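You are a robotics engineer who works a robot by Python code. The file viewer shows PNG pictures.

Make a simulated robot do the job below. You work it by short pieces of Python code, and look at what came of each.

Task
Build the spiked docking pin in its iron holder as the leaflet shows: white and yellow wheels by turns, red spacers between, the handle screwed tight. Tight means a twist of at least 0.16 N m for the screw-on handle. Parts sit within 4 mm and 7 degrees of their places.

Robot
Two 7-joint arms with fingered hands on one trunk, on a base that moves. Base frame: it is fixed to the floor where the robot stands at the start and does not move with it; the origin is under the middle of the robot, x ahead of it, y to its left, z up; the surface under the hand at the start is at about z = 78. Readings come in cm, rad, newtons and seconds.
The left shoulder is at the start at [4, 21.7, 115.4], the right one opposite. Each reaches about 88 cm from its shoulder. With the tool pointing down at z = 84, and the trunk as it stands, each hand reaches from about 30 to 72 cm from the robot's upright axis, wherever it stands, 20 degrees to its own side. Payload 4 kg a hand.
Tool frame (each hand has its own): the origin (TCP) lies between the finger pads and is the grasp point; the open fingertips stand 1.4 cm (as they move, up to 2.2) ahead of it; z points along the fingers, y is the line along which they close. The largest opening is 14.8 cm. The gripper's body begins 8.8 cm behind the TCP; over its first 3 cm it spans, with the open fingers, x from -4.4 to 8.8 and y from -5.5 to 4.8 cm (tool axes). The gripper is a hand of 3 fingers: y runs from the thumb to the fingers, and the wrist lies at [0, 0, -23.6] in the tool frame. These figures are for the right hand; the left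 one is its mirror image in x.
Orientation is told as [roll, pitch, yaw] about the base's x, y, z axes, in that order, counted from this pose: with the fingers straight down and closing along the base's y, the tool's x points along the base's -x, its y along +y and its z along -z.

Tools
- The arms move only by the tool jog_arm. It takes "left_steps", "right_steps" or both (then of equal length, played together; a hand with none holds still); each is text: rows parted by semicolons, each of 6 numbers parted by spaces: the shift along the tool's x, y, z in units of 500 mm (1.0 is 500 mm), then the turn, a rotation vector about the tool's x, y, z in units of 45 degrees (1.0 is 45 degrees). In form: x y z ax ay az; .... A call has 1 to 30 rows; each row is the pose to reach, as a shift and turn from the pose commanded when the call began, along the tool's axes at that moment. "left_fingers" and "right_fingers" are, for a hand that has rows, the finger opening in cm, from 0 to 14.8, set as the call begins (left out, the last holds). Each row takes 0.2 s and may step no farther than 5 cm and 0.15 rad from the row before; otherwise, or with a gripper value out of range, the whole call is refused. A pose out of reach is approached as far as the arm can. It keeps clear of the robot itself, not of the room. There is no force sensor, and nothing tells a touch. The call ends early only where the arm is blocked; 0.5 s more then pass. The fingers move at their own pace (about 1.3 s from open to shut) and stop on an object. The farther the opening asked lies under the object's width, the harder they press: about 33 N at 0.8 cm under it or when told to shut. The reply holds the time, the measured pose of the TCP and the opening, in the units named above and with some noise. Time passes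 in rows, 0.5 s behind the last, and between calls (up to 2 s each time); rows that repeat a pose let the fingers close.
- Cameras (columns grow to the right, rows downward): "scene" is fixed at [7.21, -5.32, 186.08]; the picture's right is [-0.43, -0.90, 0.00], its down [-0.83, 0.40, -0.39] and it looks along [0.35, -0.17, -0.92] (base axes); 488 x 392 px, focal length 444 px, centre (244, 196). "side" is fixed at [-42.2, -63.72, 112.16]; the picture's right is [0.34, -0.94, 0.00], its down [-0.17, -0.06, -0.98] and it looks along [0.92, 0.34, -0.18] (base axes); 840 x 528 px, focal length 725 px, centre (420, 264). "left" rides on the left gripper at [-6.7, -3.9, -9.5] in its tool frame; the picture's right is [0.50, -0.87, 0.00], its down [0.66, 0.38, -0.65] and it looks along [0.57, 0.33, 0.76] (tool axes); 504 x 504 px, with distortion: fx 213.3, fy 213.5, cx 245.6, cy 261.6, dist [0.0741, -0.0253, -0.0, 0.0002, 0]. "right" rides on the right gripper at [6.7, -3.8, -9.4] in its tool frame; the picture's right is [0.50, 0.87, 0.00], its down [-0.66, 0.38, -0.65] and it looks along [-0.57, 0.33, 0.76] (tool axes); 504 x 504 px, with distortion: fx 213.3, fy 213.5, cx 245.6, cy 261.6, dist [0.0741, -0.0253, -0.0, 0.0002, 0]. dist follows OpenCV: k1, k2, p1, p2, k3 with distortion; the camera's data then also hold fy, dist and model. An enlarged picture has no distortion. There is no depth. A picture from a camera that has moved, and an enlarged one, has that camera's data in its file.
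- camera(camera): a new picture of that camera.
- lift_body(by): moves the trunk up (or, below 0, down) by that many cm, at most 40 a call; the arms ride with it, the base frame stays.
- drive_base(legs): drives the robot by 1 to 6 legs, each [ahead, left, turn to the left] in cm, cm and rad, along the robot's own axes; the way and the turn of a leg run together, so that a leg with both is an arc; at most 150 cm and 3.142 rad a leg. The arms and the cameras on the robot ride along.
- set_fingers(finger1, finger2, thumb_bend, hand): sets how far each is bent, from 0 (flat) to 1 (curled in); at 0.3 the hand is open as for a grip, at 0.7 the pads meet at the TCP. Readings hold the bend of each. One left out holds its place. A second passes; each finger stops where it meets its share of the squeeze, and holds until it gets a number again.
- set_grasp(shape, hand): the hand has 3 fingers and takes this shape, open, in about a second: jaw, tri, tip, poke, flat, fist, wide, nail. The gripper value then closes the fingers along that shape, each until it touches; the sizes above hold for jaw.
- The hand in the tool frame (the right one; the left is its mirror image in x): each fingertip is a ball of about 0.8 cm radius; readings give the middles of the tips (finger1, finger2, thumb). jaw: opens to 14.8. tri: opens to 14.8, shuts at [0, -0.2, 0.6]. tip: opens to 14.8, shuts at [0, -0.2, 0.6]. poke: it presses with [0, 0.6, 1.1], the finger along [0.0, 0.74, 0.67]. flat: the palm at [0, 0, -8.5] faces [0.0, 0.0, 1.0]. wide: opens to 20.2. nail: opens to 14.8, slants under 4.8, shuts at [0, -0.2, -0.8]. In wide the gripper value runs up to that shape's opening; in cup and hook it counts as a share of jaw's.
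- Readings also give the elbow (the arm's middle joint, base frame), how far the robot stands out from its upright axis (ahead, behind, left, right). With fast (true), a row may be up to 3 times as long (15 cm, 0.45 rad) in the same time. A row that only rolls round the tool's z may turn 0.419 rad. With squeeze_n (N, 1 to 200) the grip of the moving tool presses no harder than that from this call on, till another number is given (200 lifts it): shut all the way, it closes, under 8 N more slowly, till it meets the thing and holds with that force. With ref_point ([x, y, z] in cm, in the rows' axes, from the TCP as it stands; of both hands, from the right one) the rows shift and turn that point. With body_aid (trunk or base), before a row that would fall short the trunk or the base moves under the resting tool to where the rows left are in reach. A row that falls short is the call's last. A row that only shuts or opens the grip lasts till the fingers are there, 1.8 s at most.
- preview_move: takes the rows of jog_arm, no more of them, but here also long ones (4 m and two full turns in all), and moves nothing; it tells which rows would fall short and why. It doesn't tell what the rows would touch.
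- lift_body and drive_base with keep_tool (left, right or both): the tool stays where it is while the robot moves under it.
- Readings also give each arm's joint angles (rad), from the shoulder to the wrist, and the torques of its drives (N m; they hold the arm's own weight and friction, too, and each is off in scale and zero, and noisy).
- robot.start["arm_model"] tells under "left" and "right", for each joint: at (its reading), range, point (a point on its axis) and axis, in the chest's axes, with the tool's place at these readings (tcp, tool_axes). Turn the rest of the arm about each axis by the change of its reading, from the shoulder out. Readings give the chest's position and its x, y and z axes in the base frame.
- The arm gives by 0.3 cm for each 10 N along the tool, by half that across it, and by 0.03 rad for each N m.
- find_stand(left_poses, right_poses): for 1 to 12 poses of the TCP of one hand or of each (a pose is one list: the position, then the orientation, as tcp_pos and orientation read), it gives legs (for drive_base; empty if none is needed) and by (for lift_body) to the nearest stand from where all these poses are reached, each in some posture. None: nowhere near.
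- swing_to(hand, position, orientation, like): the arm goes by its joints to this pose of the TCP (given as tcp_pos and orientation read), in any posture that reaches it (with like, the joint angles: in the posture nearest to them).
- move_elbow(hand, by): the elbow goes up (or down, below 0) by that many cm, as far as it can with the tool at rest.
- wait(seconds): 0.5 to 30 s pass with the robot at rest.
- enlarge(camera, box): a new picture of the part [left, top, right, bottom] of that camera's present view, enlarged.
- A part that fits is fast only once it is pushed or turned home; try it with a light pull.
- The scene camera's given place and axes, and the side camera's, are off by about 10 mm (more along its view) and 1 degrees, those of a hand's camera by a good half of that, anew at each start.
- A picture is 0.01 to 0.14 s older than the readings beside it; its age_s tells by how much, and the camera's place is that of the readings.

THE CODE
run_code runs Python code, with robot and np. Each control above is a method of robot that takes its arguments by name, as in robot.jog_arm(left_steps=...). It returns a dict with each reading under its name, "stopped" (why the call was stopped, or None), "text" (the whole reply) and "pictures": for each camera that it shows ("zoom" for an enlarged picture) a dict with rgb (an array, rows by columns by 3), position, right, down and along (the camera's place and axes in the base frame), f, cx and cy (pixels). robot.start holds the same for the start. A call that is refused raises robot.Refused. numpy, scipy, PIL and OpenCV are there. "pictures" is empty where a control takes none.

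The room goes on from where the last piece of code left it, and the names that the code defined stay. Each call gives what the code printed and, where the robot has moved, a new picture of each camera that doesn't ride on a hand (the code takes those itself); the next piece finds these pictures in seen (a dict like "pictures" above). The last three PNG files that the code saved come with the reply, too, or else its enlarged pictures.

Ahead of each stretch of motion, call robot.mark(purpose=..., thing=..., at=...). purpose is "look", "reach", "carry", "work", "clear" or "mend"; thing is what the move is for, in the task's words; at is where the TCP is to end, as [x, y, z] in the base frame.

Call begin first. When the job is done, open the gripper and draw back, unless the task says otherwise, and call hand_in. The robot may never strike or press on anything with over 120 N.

Request:
begin()

```text
The code runs in /workdir/runs/start0.
time_s: 0.0
left_tcp_pos: [50.59, 3.49, 109.59]
left_orientation: [0.0, 0.001, 0.001]
left_gripper_width: 14.8
left_shape: jaw
left_bend: [0.3, 0.3, 0.3]
left_fingertips: [[-7.18, 4.07, 0.61], [7.13, 3.99, 0.58], [-0.04, -8.29, 0.56]]
left_joint angles: [1.988, 0.26, -1.642, 1.443, -1.861, 2.037, -1.066]
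left_joint torques: [18.69, 1.93, 6.86, -2.13, -0.02, 0.08, -0.01]
left_elbow: [37.19, 28.03, 129.77]
right_tcp_pos: [39.29, -34.48, 104.33]
right_orientation: [0.004, 0.001, 0.0]
right_gripper_width: 14.79
right_shape: jaw
right_bend: [0.3, 0.3, 0.3]
right_fingertips: [[7.16, 4.1, 0.62], [-7.14, 4.1, 0.61], [0.03, -8.23, 0.6]]
right_joint angles: [-0.407, 2.292, 0.382, 2.056, -1.417, 1.393, 1.836]
right_joint torques: [10.53, 8.36, 5.27, -1.88, -0.02, 0.06, -0.08]
right_elbow: [16.33, -48.41, 137.11]
trunk travel left (down, up): [-32.5, 18.1]
robot x, y, heading: [0.23, -0.32, 0.006]
stands out: [60.0, 27.6, 34.6, 56.7]
chest position: [0.5, -0.07, 115.39]
chest axes: [[1.0, 0.0, -0.0042], [0.0, 1.0, 0.0013], [0.0042, -0.0013, 1.0]]
at 0 s; pictures: scene, side
```

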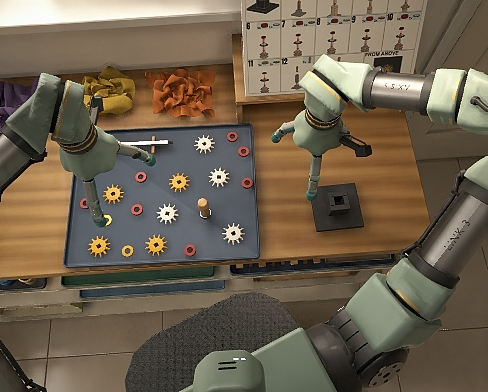

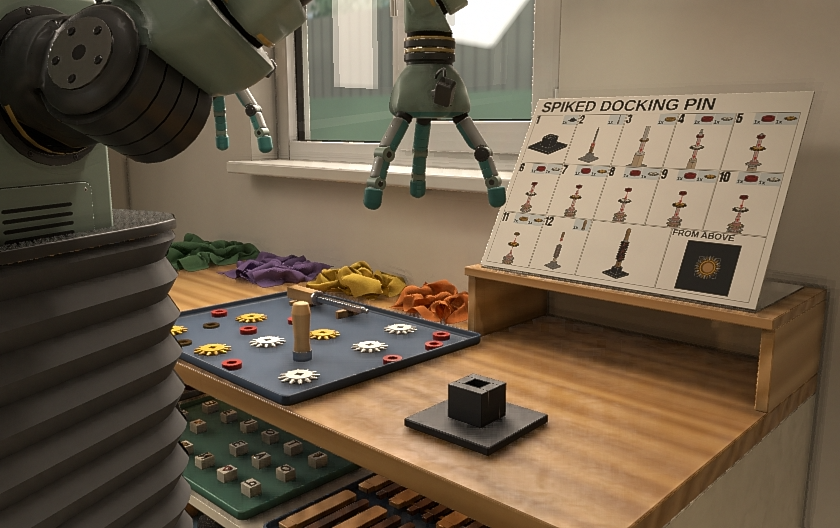

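```python
from PIL import Image
import cv2, json
def save(p,name):
    Image.fromarray(np.asarray(p['rgb']).astype(np.uint8)).save(name)
print(robot.start.keys())
print(robot.start['arm_model'])
r=robot.enlarge(camera='side',box=[480,80,820,320]); save(r['pictures']['zoom'],'a.png')
print({k:(v if k!='rgb' else v.shape) for k,v in r['pictures']['zoom'].items()})
r=robot.enlarge(camera='scene',box=[55,110,275,280]); save(r['pictures']['zoom'],'b.png')
r=robot.enlarge(camera='side',box=[160,260,500,420]); save(r['pictures']['zoom'],'c.png')
```

```text
dict_keys(['stopped', 'text', 'time_s', 'left_tcp_pos', 'left_orientation', 'left_gripper_width', 'left_shape', 'left_bend', 'left_fingertips', 'left_joint angles', 'left_joint torques', 'left_elbow', 'right_tcp_pos', 'right_orientation', 'right_gripper_width', 'right_shape', 'right_bend', 'right_fingertips', 'right_joint angles', 'right_joint torques', 'right_elbow', 'trunk travel left (down, up)', 'robot x, y, heading', 'stands out', 'chest position', 'chest axes', 'pictures', 'arm_model'])
{'left': {'at': [1.98758, 0.2604, -1.64183, 1.44251, -1.8607, 2.03715, -1.06675], 'range': [[-1.15192, 2.96706], [-0.40143, 2.56563], [-2.56563, 2.56563], [0.03491, 2.51327], [-2.86234, 2.86234], [-2.86234, 2.86234], [-3.00197, 3.00197]], 'point': [[3.52, 14.8, 0.08], [3.52, 21.81, 0.07], [13.18, 24.64, 4.39], [36.52, 28.33, 14.6], [42.37, 21.27, 16.58], [49.44, 3.84, 18.31], [49.48, 3.83, 12.81]], 'axis': [[0.0, -1.0, 0.0013], [-0.4087, 0.0012, 0.9127], [-0.8819, -0.2579, -0.3946], [0.391, 0.0673, -0.9179], [-0.3739, 0.9229, -0.0916], [0.4141, 0.7595, 0.5017], [-0.0074, 0.002, 1.0]], 'slides': [False, False, False, False, False, False, False], 'tcp': [49.61, 3.79, -5.26], 'tool_axes': [[-1.0, -0.0006, -0.0074], [-0.0005, 1.0, -0.002],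 [0.0074, -0.002, -1.0]]}, 'right': {'at': [-0.40736, 2.29092, 0.38153, 2.05547, -1.41808, 1.39312, 1.83574], 'range': [[-1.15192, 2.96706], [-0.40143, 2.56563], [-2.56563, 2.56563], [0.03491, 2.51327], [-2.86234, 2.86234], [-2.86234, 2.86234], [-3.00197, 3.00197]], 'point': [[3.52, -14.49, 0.12], [3.52, -21.5, 0.13], [6.35, -29.73, 6.78], [15.86, -48.19, 21.99], [24.41, -44.8, 20.1], [38.24, -34.09, 12.97], [38.28, -34.1, 7.47]], 'axis': [[0.0, -1.0, 0.0013], [-0.9198, 0.0005, 0.3923], [0.2587, -0.7509, 0.6076], [-0.0687, 0.6131, 0.787], [0.732, 0.567, -0.3778], [-0.2231, 0.8352, -0.5026], [0.0075, -0.0009, -1.0]], 'slides': [False, False, False, False, False, False, False], 'tcp': [38.41, -34.12, -10.6], 'tool_axes': [[-1.0, -0.0001, -0.0075], [-0.0001, 1.0, -0.0009], [0.0075, -0.0009, -1.0]]}}
{'position': array([-42.2 , -63.72, 112.16]), 'right': array([ 0.3426, -0.9395,  0.    ]), 'down': array([-0.1725, -0.0629, -0.983 ]), 'along': array([ 0.9235,  0.3368, -0.1837]), 'f': 1595.7, 'cx': -84.0, 'cy': 404.8, 'age_s': 0.047, 'rgb': (528, 840, 3)}
at 0 s; pictures: a.png, b.png, c.png
```

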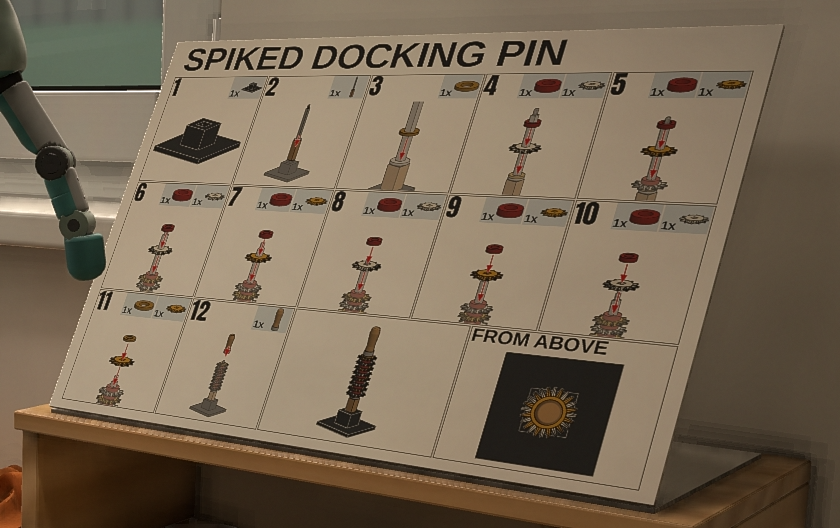

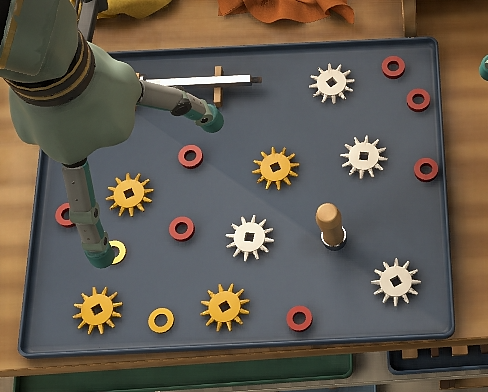

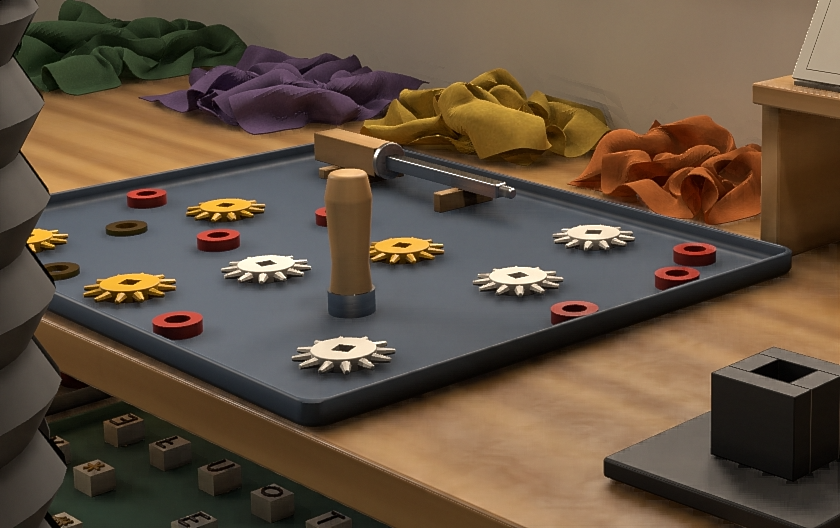

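```python
def zoom(cam,box,name=None):
    r=robot.enlarge(camera=cam,box=list(map(float,box))); p=r['pictures']['zoom']
    if name: save(p,name)
    return p
zoom('side',[520,105,670,180],'a.png')
zoom('side',[660,105,810,180],'b.png')
zoom('side',[490,205,640,290],'c.png')
```

```text
at 0 s; pictures: a.png, b.png, c.png
```

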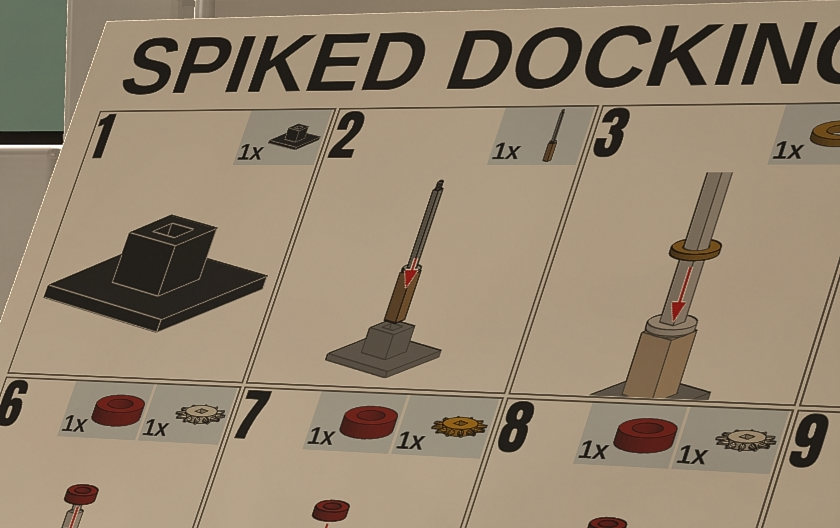

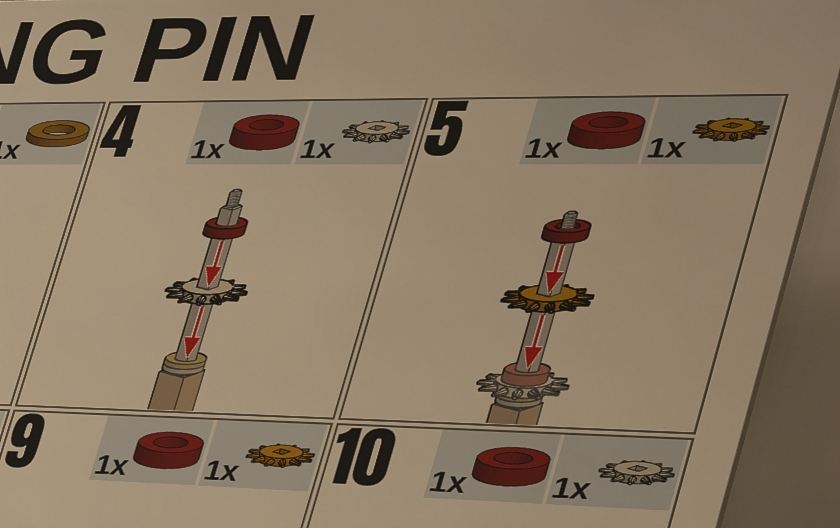

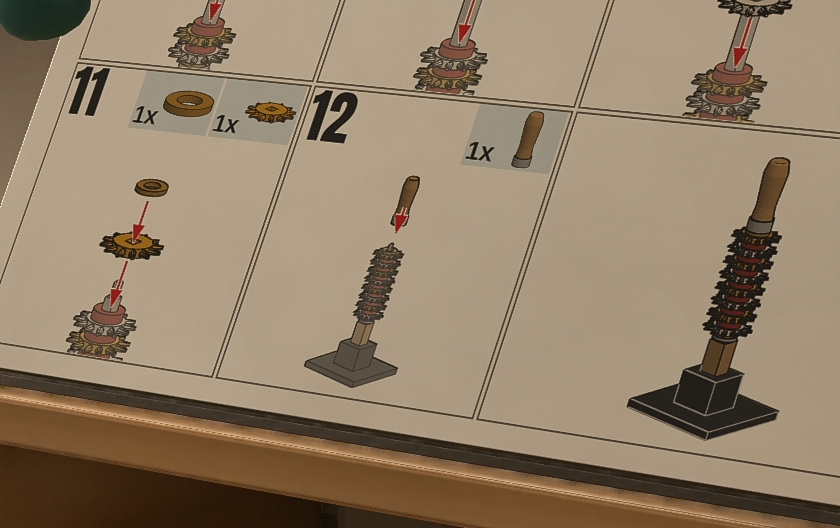

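```python
zoom('side',[505,155,655,230],'a.png')
zoom('side',[640,160,790,240],'b.png')
zoom('side',[645,222,775,305],'c.png')
```

```text
at 0 s; pictures: a.png, b.png, c.png
```

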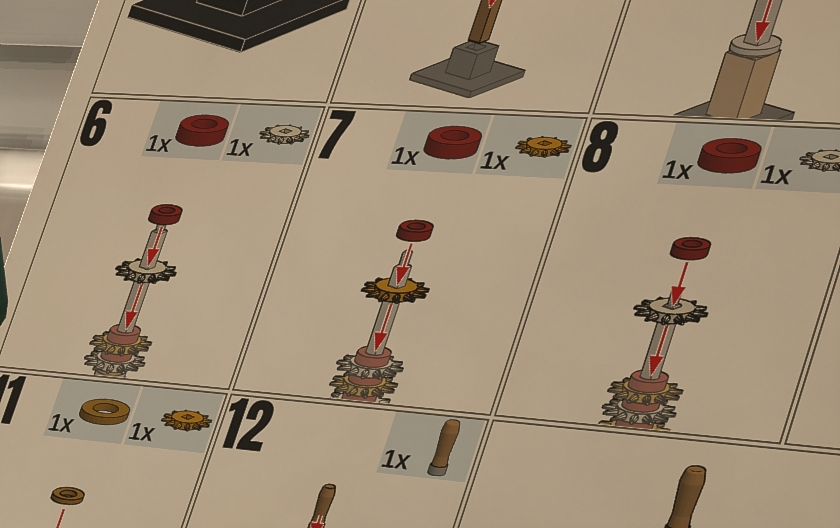

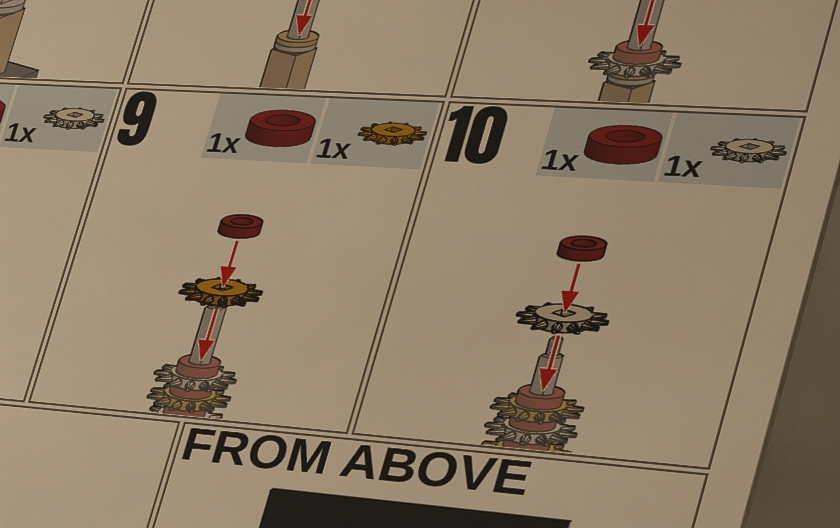

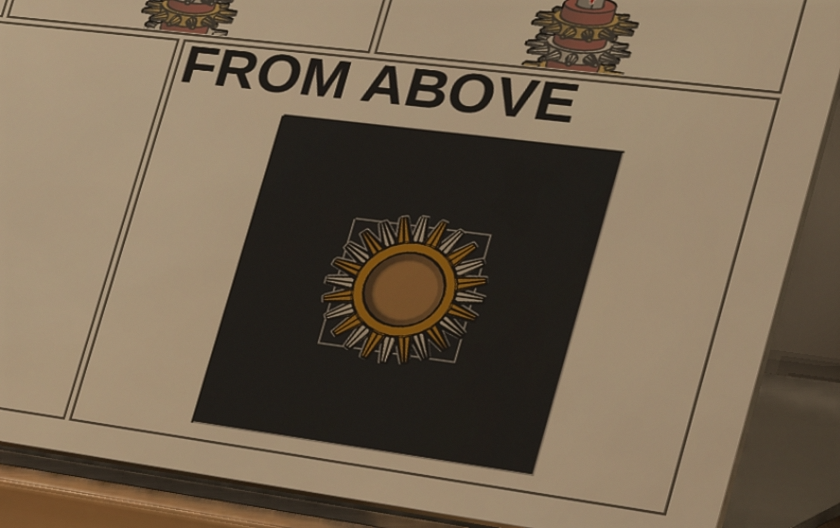

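```python
L0=robot.camera(camera='left')['pictures']['left']; save(L0,'a.png')
R0=robot.camera(camera='right')['pictures']['right']; save(R0,'b.png')
print({k:(v if k!='rgb' else v.shape) for k,v in L0.items()})
print({k:(v if k!='rgb' else v.shape) for k,v in R0.items()})
zoom('side',[280,270,400,345],'c.png')
```

```text
{'position': array([ 57.3 ,  -0.6 , 119.01]), 'right': array([-0.4996, -0.8662, -0.0012]), 'down': array([-0.655 ,  0.3769,  0.655 ]), 'along': array([-0.5669,  0.328 , -0.7557]), 'f': 213.3, 'cx': 245.6, 'cy': 261.6, 'fy': 213.5, 'dist': array([ 0.0741, -0.0253, -0.    ,  0.0002,  0.    ]), 'model': 'radial', 'age_s': 0.045, 'rgb': (504, 504, 3)}
{'position': array([ 32.6 , -38.16, 113.73]), 'right': array([-4.984e-01,  8.670e-01,  3.000e-04]), 'down': array([0.6565, 0.3772, 0.6533]), 'along': array([ 0.5663,  0.3258, -0.7571]), 'f': 213.3, 'cx': 245.6, 'cy': 261.6, 'fy': 213.5, 'dist': array([ 0.0741, -0.0253, -0.    ,  0.0002,  0.    ]), 'model': 'radial', 'age_s': 0.023, 'rgb': (504, 504, 3)}
at 0 s; pictures: a.png, b.png, c.png
```

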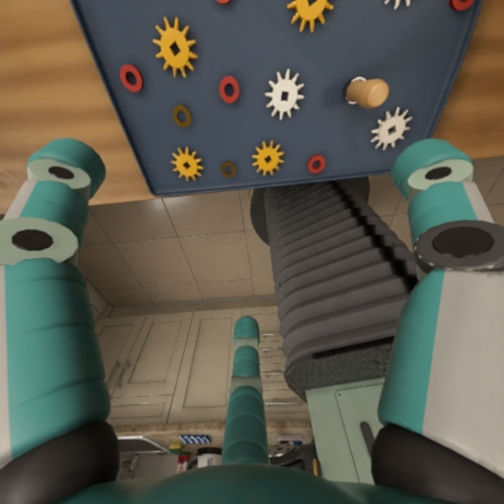

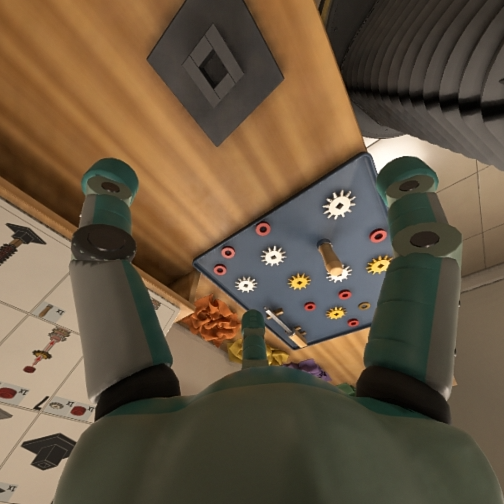

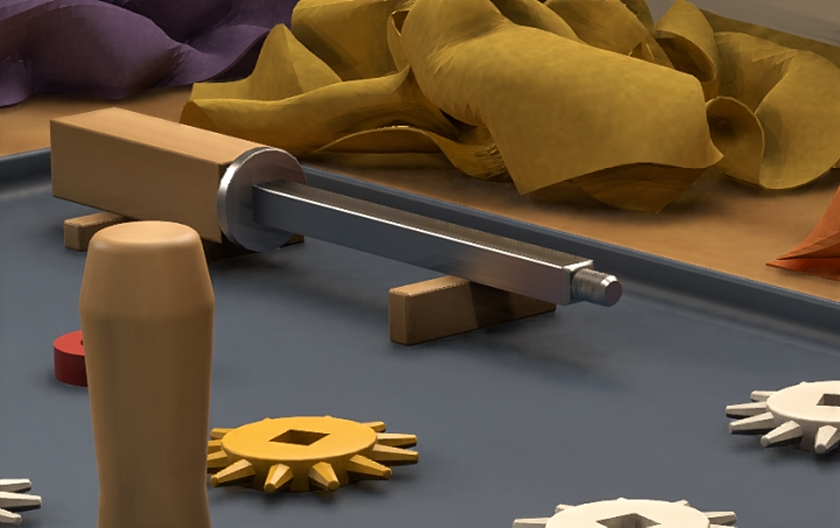

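```python
from scipy.spatial.transform import Rotation as Rot
from scipy.optimize import least_squares
np.set_printoptions(precision=3,suppress=True,linewidth=160)
def camR(p): return np.array([p['right'],p['down'],p['along']],float).T
def ray(p,uv):
    uv=np.array(uv,float)
    if 'dist' in p and p.get('dist') is not None and np.any(np.array(p['dist'])!=0):
        K=np.array([[p['f'],0,p['cx']],[0,p['fy'],p['cy']],[0,0,1]])
        xy=cv2.undistortPointsIter(uv.reshape(1,1,2),K,np.array(p['dist']),None,None,(3,100,1e-9)).ravel()
    else: xy=np.array([(uv[0]-p['cx'])/p['f'],(uv[1]-p['cy'])/p.get('fy',p['f'])])
    d=camR(p)@np.array([xy[0],xy[1],1]); return np.array(p['position'],float),d/np.linalg.norm(d)
def onz(p,uv,z):
    o,d=ray(p,uv); return o+d*(z-o[2])/d[2]
def proj(p,X):
    X=np.atleast_2d(X); c=(X-np.array(p['position']))@np.linalg.inv(camR(p)).T
    x=c[:,:2]/c[:,2:]
    if p.get('dist') is not None:
        k=p['dist']; r2=(x**2).sum(1,keepdims=True); x=x*(1+k[0]*r2+k[1]*r2**2)
    return np.squeeze(x*[p['f'],p.get('fy',p['f'])]+[p['cx'],p['cy']])
def tri(rays):
    A=np.zeros((3,3));b=np.zeros(3)
    for o,d in rays:
        M=np.eye(3)-np.outer(d,d);A+=M;b+=M@o
    X=np.linalg.solve(A,b); return X,[float(np.linalg.norm(np.cross(X-o,d))) for o,d in rays]
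S0=robot.start['pictures']['scene']; D0=robot.start['pictures']['side']
names=dict(W1=(204.5,143.5),W2=(218.5,177),W3=(167.5,213.5),W4=(233,233.5),Y1=(179,182),Y2=(113.5,193.5),Y3=(98,245.5),Y4=(156,244.5),
 R1=(231.5,137),R2=(243,151.5),R3=(246.5,183),R4=(140.5,177),R5=(136.5,209.5),R6=(85,203),R7=(189.5,250),B1=(127,251),B2=(106.5,220),H=(204,215),HOLD=(339,200))
for k,v in names.items(): print(k,onz(S0,v,79))
zh=zoom('scene',[298,172,380,238],'a.png'); print({k:(v if k!='rgb' else v.shape) for k,v in zh.items()})
zh2=zoom('side',[400,365,555,460],'b.png')
c=proj(R0,[33,-33,81]);print(c)
zh3=zoom('right',[135,0,295,160],'c.png');print({k:(v if k!='rgb' else v.shape) for k,v in zh3.items()})
```

```text
W1 [ 66.357 -21.801  79.   ]
W2 [ 55.428 -21.053  79.   ]
W3 [51.696 -4.944 79.   ]
W4 [ 39.505 -17.822  79.   ]
Y1 [ 58.644 -11.022  79.   ]
Y2 [63.039  5.706 79.   ]
Y3 [51.316 13.883 79.   ]
Y4 [45.264  0.741 79.   ]
R1 [ 64.988 -29.36   79.   ]
R2 [ 59.514 -30.257  79.   ]
R3 [ 50.613 -27.     79.   ]
R4 [64.449 -2.353 79.   ]
R5 [56.197  1.85  79.   ]
R6 [63.708 13.263 79.   ]
R7 [40.319 -6.246 79.   ]
B1 [46.832  7.845 79.   ]
B2 [56.825  9.764 79.   ]
H [ 47.242 -13.233  79.   ]
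HOLD [ 35.775 -46.577  79.   ]
{'position': array([  7.21,  -5.32, 186.08]), 'right': array([-0.434, -0.901,  0.   ]), 'down': array([-0.831,  0.401, -0.386]), 'along': array([ 0.347, -0.168, -0.923]), 'f': 2637.3, 'cx': -320.2, 'cy': 142.5, 'age_s': 0.021, 'rgb': (392, 488, 3)}
[280.801 103.192]
{'position': array([ 32.6 , -38.16, 113.73]), 'right': array([-0.498,  0.867,  0.   ]), 'down': array([0.656, 0.377, 0.653]), 'along': array([ 0.566,  0.326, -0.757]), 'f': 689.3, 'cx': 347.3, 'cy': 812.2, 'age_s': 0.023, 'rgb': (504, 504, 3)}
at 0 s; pictures: a.png, b.png, c.png
```

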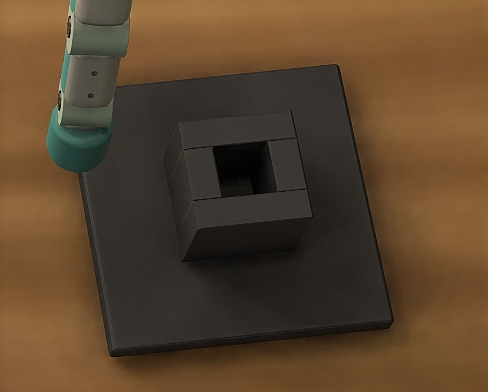

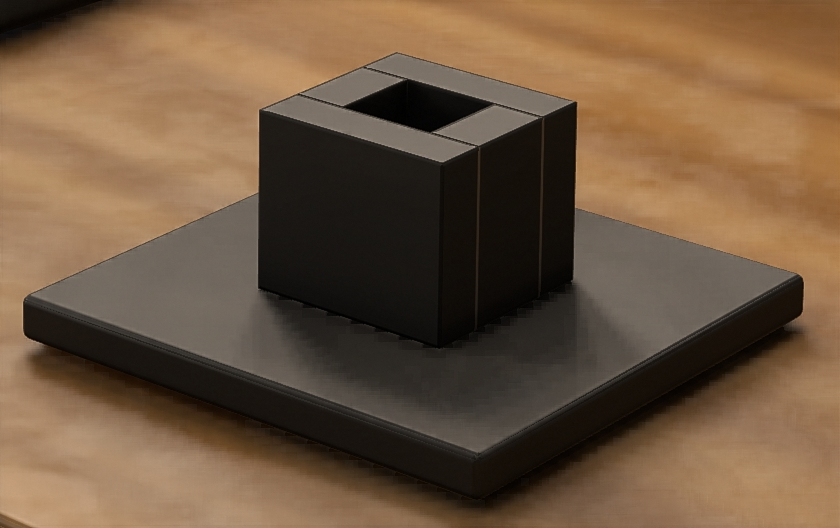

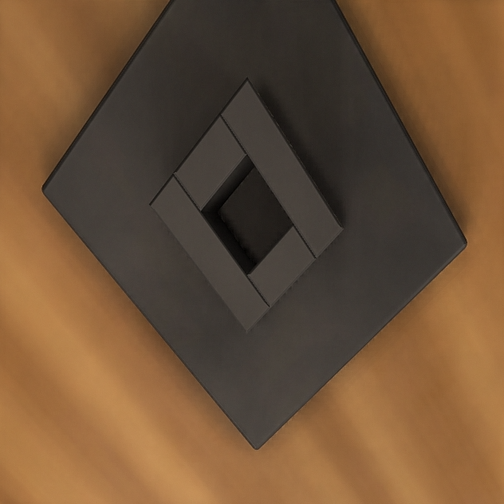

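```python
def basepic(cam):
    return robot.camera(camera=cam)['pictures'][cam]
def zoomat(cam,X,bp,mag=6):
    uv=proj(bp,X); H,W=bp['rgb'].shape[:2]; w=W/mag/2;h=H/mag/2
    u=min(max(uv[0],w),W-w); v=min(max(uv[1],h),H-h)
    return zoom(cam,[u-w,v-h,u+w,v+h])
def crop(p,X,half,scale=1):
    uv=proj({k:v for k,v in p.items() if k!='dist'},X)
    M=np.array([[scale,0,half*scale-uv[0]*scale],[0,scale,half*scale-uv[1]*scale]])
    return cv2.warpAffine(np.asarray(p['rgb']).astype(np.uint8),M,(int(2*half*scale),int(2*half*scale)),flags=cv2.INTER_CUBIC),uv
def montage(ims,cols,name,labels=None):
    h=max(i.shape[0] for i in ims);w=max(i.shape[1] for i in ims);rows=(len(ims)+cols-1)//cols
    M=np.zeros((rows*h,cols*w,3),np.uint8)
    for k,i in enumerate(ims):
        i=np.ascontiguousarray(i).copy()
        if labels: cv2.putText(i,str(labels[k]),(3,15),0,0.5,(255,255,255),1)
        M[k//cols*h:k//cols*h+i.shape[0],k%cols*w:k%cols*w+i.shape[1]]=i
    Image.fromarray(M).save(name)
P0={k:onz(S0,v,79) for k,v in names.items()}
Z0={}
base0=dict(scene=S0,side=D0,left=L0,right=R0)
for cam in base0:
    for k in P0:
        if k in('H','HOLD'):continue
        uv=proj(base0[cam],P0[k]);H,W=base0[cam]['rgb'].shape[:2]
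        if 0<uv[0]<W and 0<uv[1]<H: Z0[cam,k]=zoomat(cam,P0[k],base0[cam])
for cam,n,half in(('scene','a.png',120),('side','b.png',190),('left','c.png',190)):
    ks=[k for c,k in Z0 if c==cam]
    montage([crop(Z0[cam,k],P0[k],half)[0] for k in ks],5,n,ks)
```

```text
at 0 s; pictures: a.png, b.png, c.png
```

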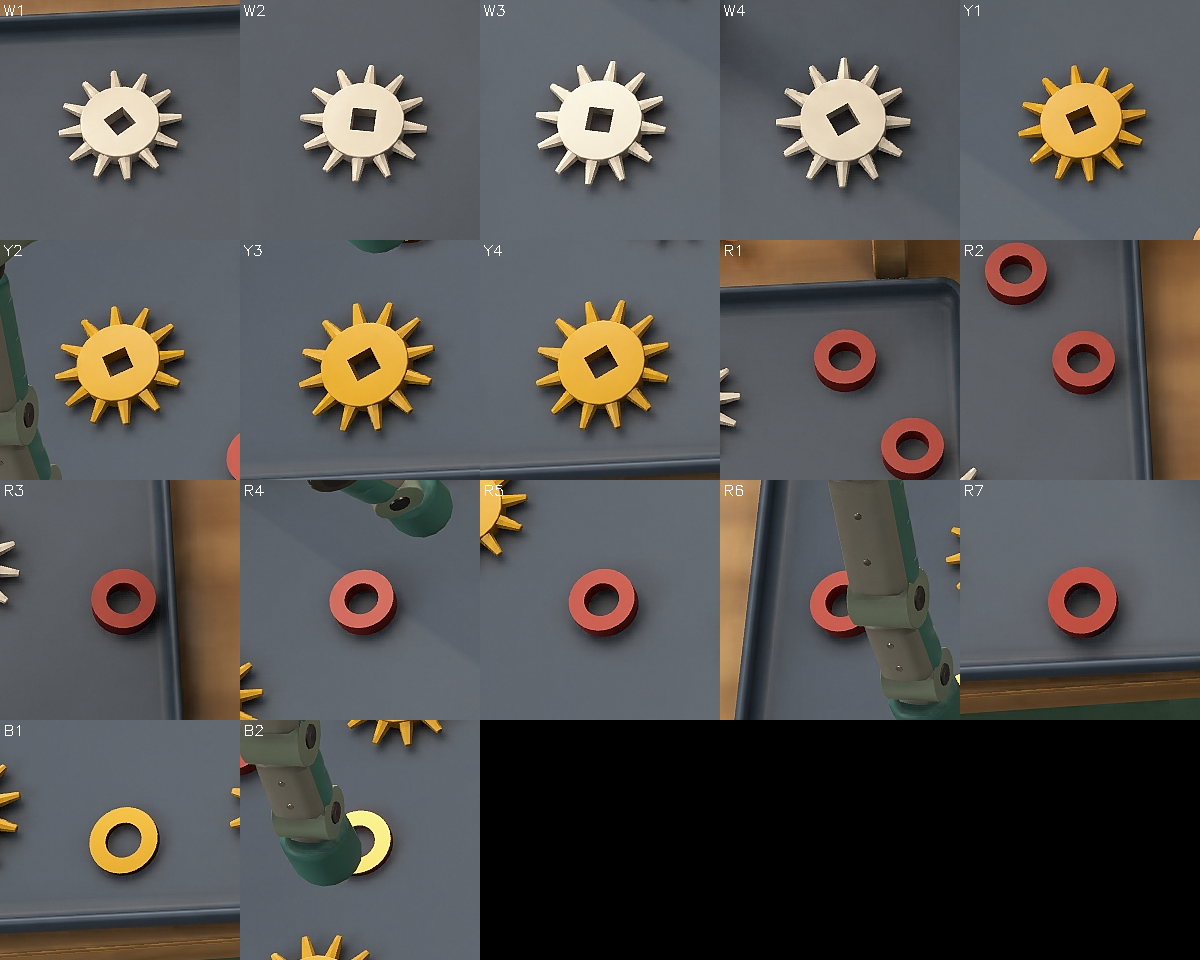

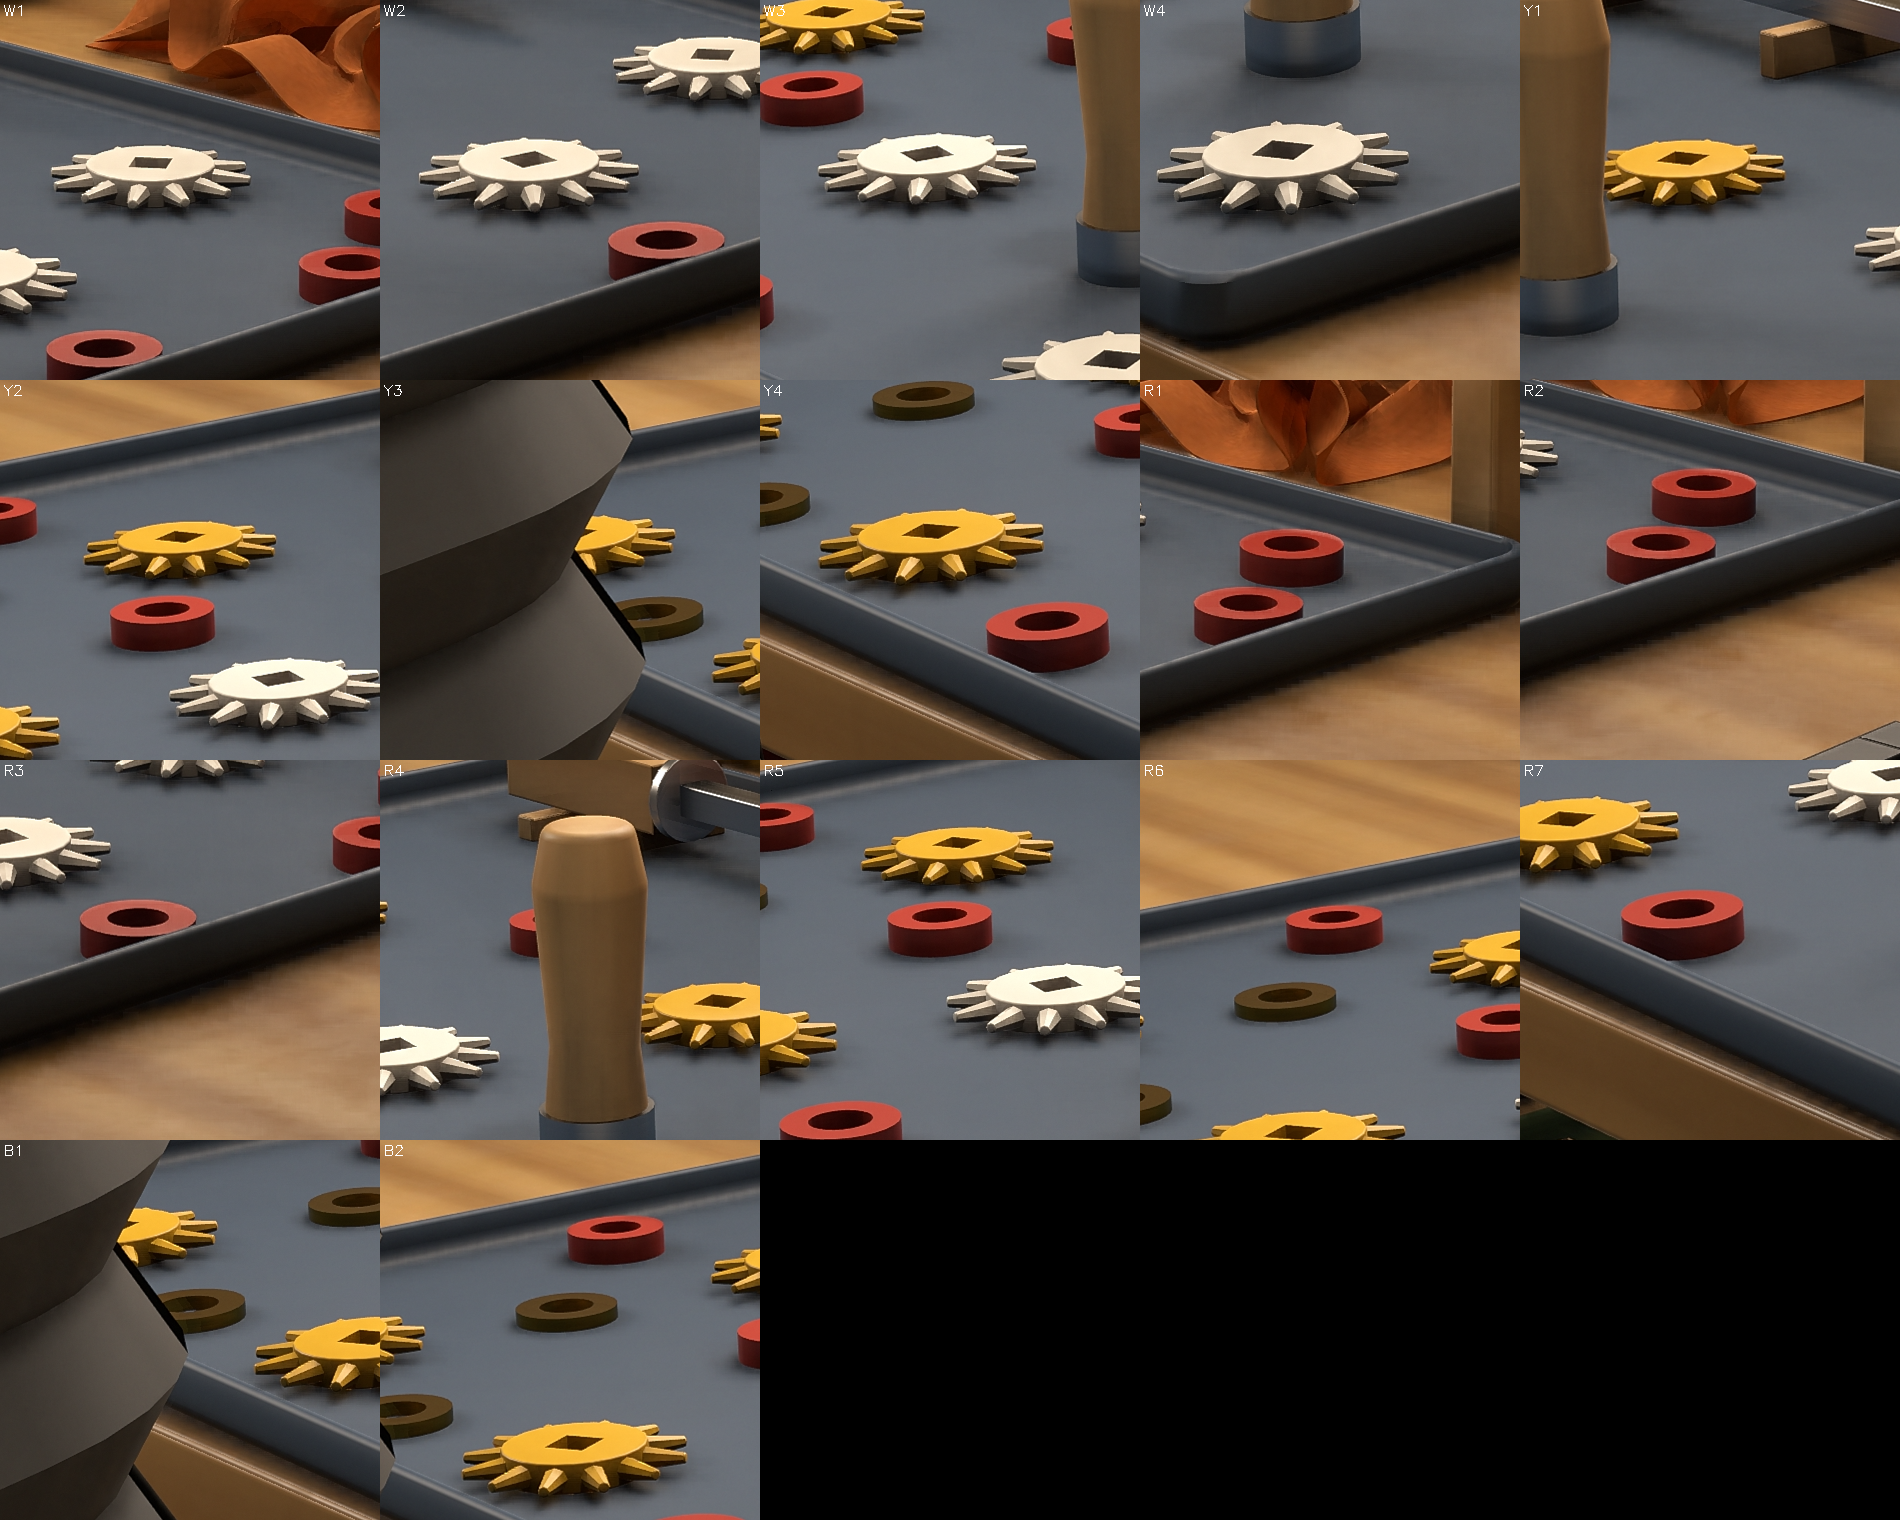

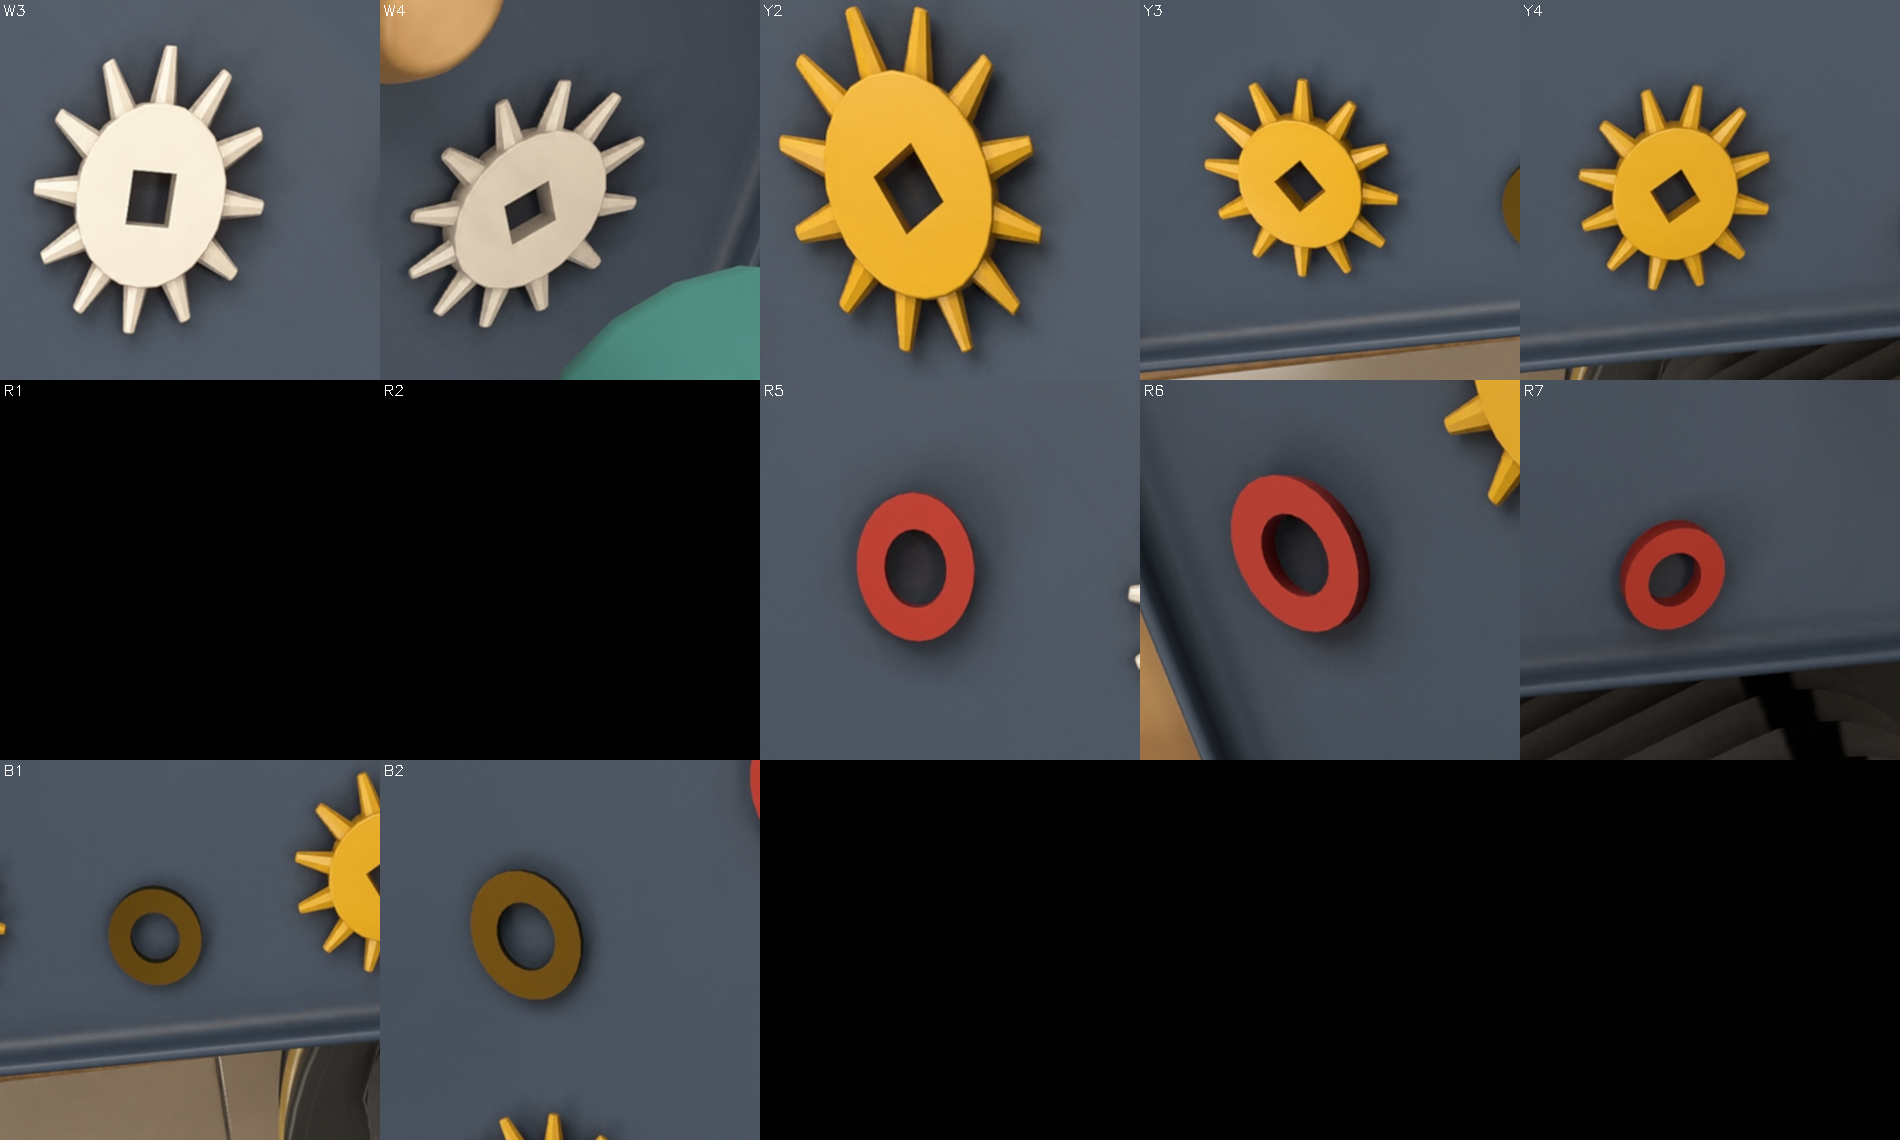

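```python
from scipy import ndimage as ndi
for cam in('left','right'):
    A=np.array([list(Z0[c,k]['position'])+list(Z0[c,k]['right'])+list(Z0[c,k]['along']) for c,k in Z0 if c==cam]);print(cam,A.mean(0),A.std(0)*1000)
def ortho(p,C,half,res,ex=(1,0,0),ey=(0,1,0)):
    n=int(round(half/res)); g=np.arange(-n,n+1)*res
    X=np.array(C,float)+g[None,:,None]*np.array(ex,float)-g[:,None,None]*np.array(ey,float)
    uv=proj(p,X.reshape(-1,3)).reshape(len(g),len(g),2).astype(np.float32)-PIXOFF
    return cv2.remap(np.asarray(p['rgb']).astype(np.uint8),uv[...,0],uv[...,1],cv2.INTER_CUBIC),n
PIXOFF=0.5
def classmask(im,kind):
    f=im.astype(float);r,g,b=f[...,0],f[...,1],f[...,2]
    if kind=='R': return ((r>1.5*g)&(r>1.5*b)&(r>70)).astype(float)
    if kind=='W': return ((b>135)&(r>150)&(r<1.35*b)).astype(float)
    if kind=='Y': return ((r>130)&(r>2*b)&(g>0.55*r)).astype(float)
    if kind=='B': return ((r>1.5*b)&(g>0.55*r)&(r>45)).astype(float)
def sq_r(th,a,phi): 
    d=(th-phi+np.pi/4)%(np.pi/2)-np.pi/4; return a/np.cos(d)
def findhole(p,C,kind,search=2.0,dbg=False):
    res=0.02; im,n=ortho(p,C,search+1.9,res)
    m=classmask(im,kind); k=int(1.5/res); yy,xx=np.mgrid[-k:k+1,-k:k+1]*res; rr=np.hypot(xx,yy)
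    ann=((rr>0.82)&(rr<1.3)).astype(float); inn=(rr<0.45).astype(float)
    gray=im.astype(float).sum(2)/3
    sc=cv2.filter2D(m,-1,ann/ann.sum())+cv2.filter2D(gray*m,-1,ann/ann.sum()-inn/inn.sum())/max(1,np.percentile(gray[m>0],80) if m.sum()>10 else 1)
    Y,X=np.mgrid[-n:n+1,-n:n+1]*res; sc[np.hypot(X,Y)>search]=-9
    i,j=np.unravel_index(sc.argmax(),sc.shape); c=np.array([(j-n)*res,-(i-n)*res])
    f=ndi.gaussian_filter(im.astype(float),(1,1,0))
    th=np.linspace(0,2*np.pi,120,endpoint=False); rs=np.arange(1.05,0.2,-0.01)
    for it in range(3):
        px=c[0]+np.cos(th)[:,None]*rs; py=c[1]+np.sin(th)[:,None]*rs
        v=np.stack([ndi.map_coordinates(f[...,q],[n-py/res,n+px/res],order=1) for q in range(3)],-1)
        top=np.median(v[:,:12].reshape(-1,3),0); d=np.linalg.norm(v-top,axis=2); g=np.gradient(d,axis=1)
        pts=[]
        for a in range(len(th)):
            if d[a,:6].max()>0.2*np.linalg.norm(top): continue
            w=np.where(d[a]>0.13*np.linalg.norm(top))[0]
            if len(w)==0: continue
            lo=max(w[0]-4,1);hi=min(w[0]+7,len(rs)-1); q=lo+g[a,lo:hi].argmax()
            s=slice(max(q-3,0),q+4); ww=np.clip(g[a,s],1e-6,None)**2; r=(rs[s]*ww).sum()/ww.sum()
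            pts.append(c+r*np.array([np.cos(th[a]),np.sin(th[a])]))
        pts=np.array(pts)
        if len(pts)<60: return None
        if kind in'RB':
            o=least_squares(lambda x:np.hypot(*(pts-x[:2]).T)-x[2],[*c,0.7],loss='cauchy',f_scale=0.015); phi=0
        else:
            def fr(x):
                q=(pts-x[:2])@np.array([[np.cos(x[3]),-np.sin(x[3])],[np.sin(x[3]),np.cos(x[3])]]); return np.abs(q).max(1)-x[2]
            o=min((least_squares(fr,[*c,0.5,a],loss='cauchy',f_scale=0.015) for a in(0,0.5,1.0)),key=lambda o:o.cost); phi=o.x[3]%(np.pi/2)
        c=o.x[:2]
    out=dict(X=np.array(C,float)+[c[0],c[1],0],r=o.x[2],phi=phi,err=float(np.median(np.abs(o.fun))),n=len(pts))
    if dbg:
        im=im.copy()
        for q in pts: cv2.circle(im,(int(round(n+q[0]/res)),int(round(n-q[1]/res))),1,(0,255,0),-1)
        a=int(n-c[1]/res);b=int(n+c[0]/res); out['im']=im[max(a-80,0):a+80,max(b-80,0):b+80]
    return out
F0={};ims=[];lab=[]
for (cam,k),p in Z0.items():
    try: o=findhole(p,P0[k] if cam!='side' else P0[k]+[0,0,0.8],k[0],search=2.5,dbg=True)
    except Exception as e: o=None
    if o: F0[cam,k]=o; ims.append(o['im']);lab.append(cam[:2]+k); print(cam,k,o['X'],round(o['r'],3),round(np.degrees(o['phi']),1),round(o['err'],3),o['n'])
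montage(ims,10,'a.png',lab)
```

```text
left [ 57.3    -0.6   119.01   -0.5    -0.866  -0.001  -0.567   0.328  -0.756] [0. 0. 0. 0. 0. 0. 0. 0. 0.]
right [ 32.6   -38.16  113.73   -0.498   0.867   0.      0.566   0.326  -0.757] [0. 0. 0. 0. 0. 0. 0. 0. 0.]
scene W1 [ 66.305 -21.769  79.   ] 0.531 13.0 0.004 120
scene W2 [ 55.378 -21.189  79.   ] 0.533 58.3 0.006 120
scene W3 [51.721 -4.928 79.   ] 0.531 57.3 0.006 120
scene W4 [ 39.469 -17.952  79.   ] 0.531 4.4 0.003 120
scene Y1 [ 58.627 -11.068  79.   ] 0.526 89.8 0.004 120
scene Y2 [62.992  5.829 79.   ] 0.525 1.1 0.004 120
scene Y3 [51.072 13.791 79.   ] 0.524 5.8 0.003 120
scene Y4 [45.163  0.73  79.   ] 0.526 6.5 0.003 120
scene R1 [ 65.059 -29.642  79.   ] 0.751 0.0 0.004 120
scene R2 [ 59.508 -30.435  79.   ] 0.753 0.0 0.004 120
scene R3 [ 50.615 -27.177  79.   ] 0.753 0.0 0.003 120
scene R4 [64.479 -2.432 79.   ] 0.746 0.0 0.004 120
scene R5 [56.184  1.78  79.   ] 0.747 0.0 0.003 120
scene R6 [63.613 13.161 79.   ] 0.746 0.0 0.003 70
scene R7 [40.27  -6.327 79.   ] 0.748 0.0 0.003 120
scene B1 [46.76   7.717 79.   ] 0.74 0.0 0.003 120
scene B2 [56.794  9.894 79.   ] 0.74 0.0 0.003 64
side W1 [ 65.914 -20.807  79.8  ] 0.52 11.1 0.004 120
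side W2 [ 55.107 -20.071  79.8  ] 0.517 56.7 0.004 120
side W3 [52.014 -4.097 79.8  ] 0.516 55.4 0.004 120
side W4 [ 39.491 -16.67   79.8  ] 0.518 2.8 0.003 120
side Y1 [ 58.664 -10.221  79.8  ] 0.516 88.5 0.006 120
side Y2 [63.592  6.36  79.8  ] 0.514 89.7 0.009 120
side Y4 [45.685  1.551 79.8  ] 0.516 5.0 0.005 120
side R1 [ 64.407 -28.465  79.8  ] 0.735 0.0 0.005 120
side R2 [ 58.886 -29.147  79.8  ] 0.734 0.0 0.004 120
side R3 [ 50.21 -25.83  79.8 ] 0.733 0.0 0.004 120
side R5 [56.671  2.449 79.8  ] 0.732 0.0 0.006 120
side R6 [64.483 13.62  79.8  ] 0.731 0.0 0.008 120
side R7 [40.627 -5.32  79.8  ] 0.732 0.0 0.003 120
side B1 [46.559  7.599 79.8  ] 0.728 0.0 0.004 82
side B2 [56.524  9.61  79.8  ] 0.729 0.0 0.006 120
left W3 [52.002 -4.053 79.   ] 0.529 55.9 0.002 120
left W4 [ 39.449 -16.863  79.   ] 0.532 2.8 0.003 120
left Y2 [63.495  6.482 79.   ] 0.528 89.8 0.001 120
left Y3 [51.831 14.588 79.   ] 0.522 4.6 0.003 120
left Y4 [45.606  1.691 79.   ] 0.526 5.1 0.002 120
left R5 [56.626  2.563 79.   ] 0.742 0.0 0.001 120
left R6 [64.295 13.767 79.   ] 0.741 0.0 0.001 120
left R7 [40.558 -5.27  79.   ] 0.746 0.0 0.002 120
left B1 [47.644  8.573 79.   ] 0.736 0.0 0.003 120
left B2 [57.609 10.565 79.   ] 0.736 0.0 0.003 120
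right W1 [ 65.087 -19.357  79.   ] 0.508 12.2 0.003 120
right W2 [ 54.623 -18.68   79.   ] 0.508 57.7 0.002 120
right W3 [51.477 -3.08  79.   ] 0.507 55.8 0.002 75
right W4 [ 39.467 -15.42   79.   ] 0.509 3.3 0.002 120
right Y1 [57.974 -9.039 79.   ] 0.507 89.0 0.003 120
right Y2 [62.582  7.191 79.   ] 0.508 0.5 0.003 120
right Y4 [45.293  2.433 79.   ] 0.509 5.3 0.003 120
right R1 [ 63.699 -26.864  79.   ] 0.718 0.0 0.002 120
right R3 [ 49.938 -24.343  79.   ] 0.719 0.0 0.001 120
right R4 [63.816 -0.795 79.   ] 0.716 0.0 0.003 120
right R5 [55.917  3.344 79.   ] 0.717 0.0 0.003 120
right R6 [63.373 14.288 79.   ] 0.716 0.0 0.004 120
right R7 [40.456 -4.319 79.   ] 0.719 0.0 0.001 120
right B2 [56.606 10.679 79.   ] 0.708 0.0 0.002 120
at 0 s; pictures: a.png
```

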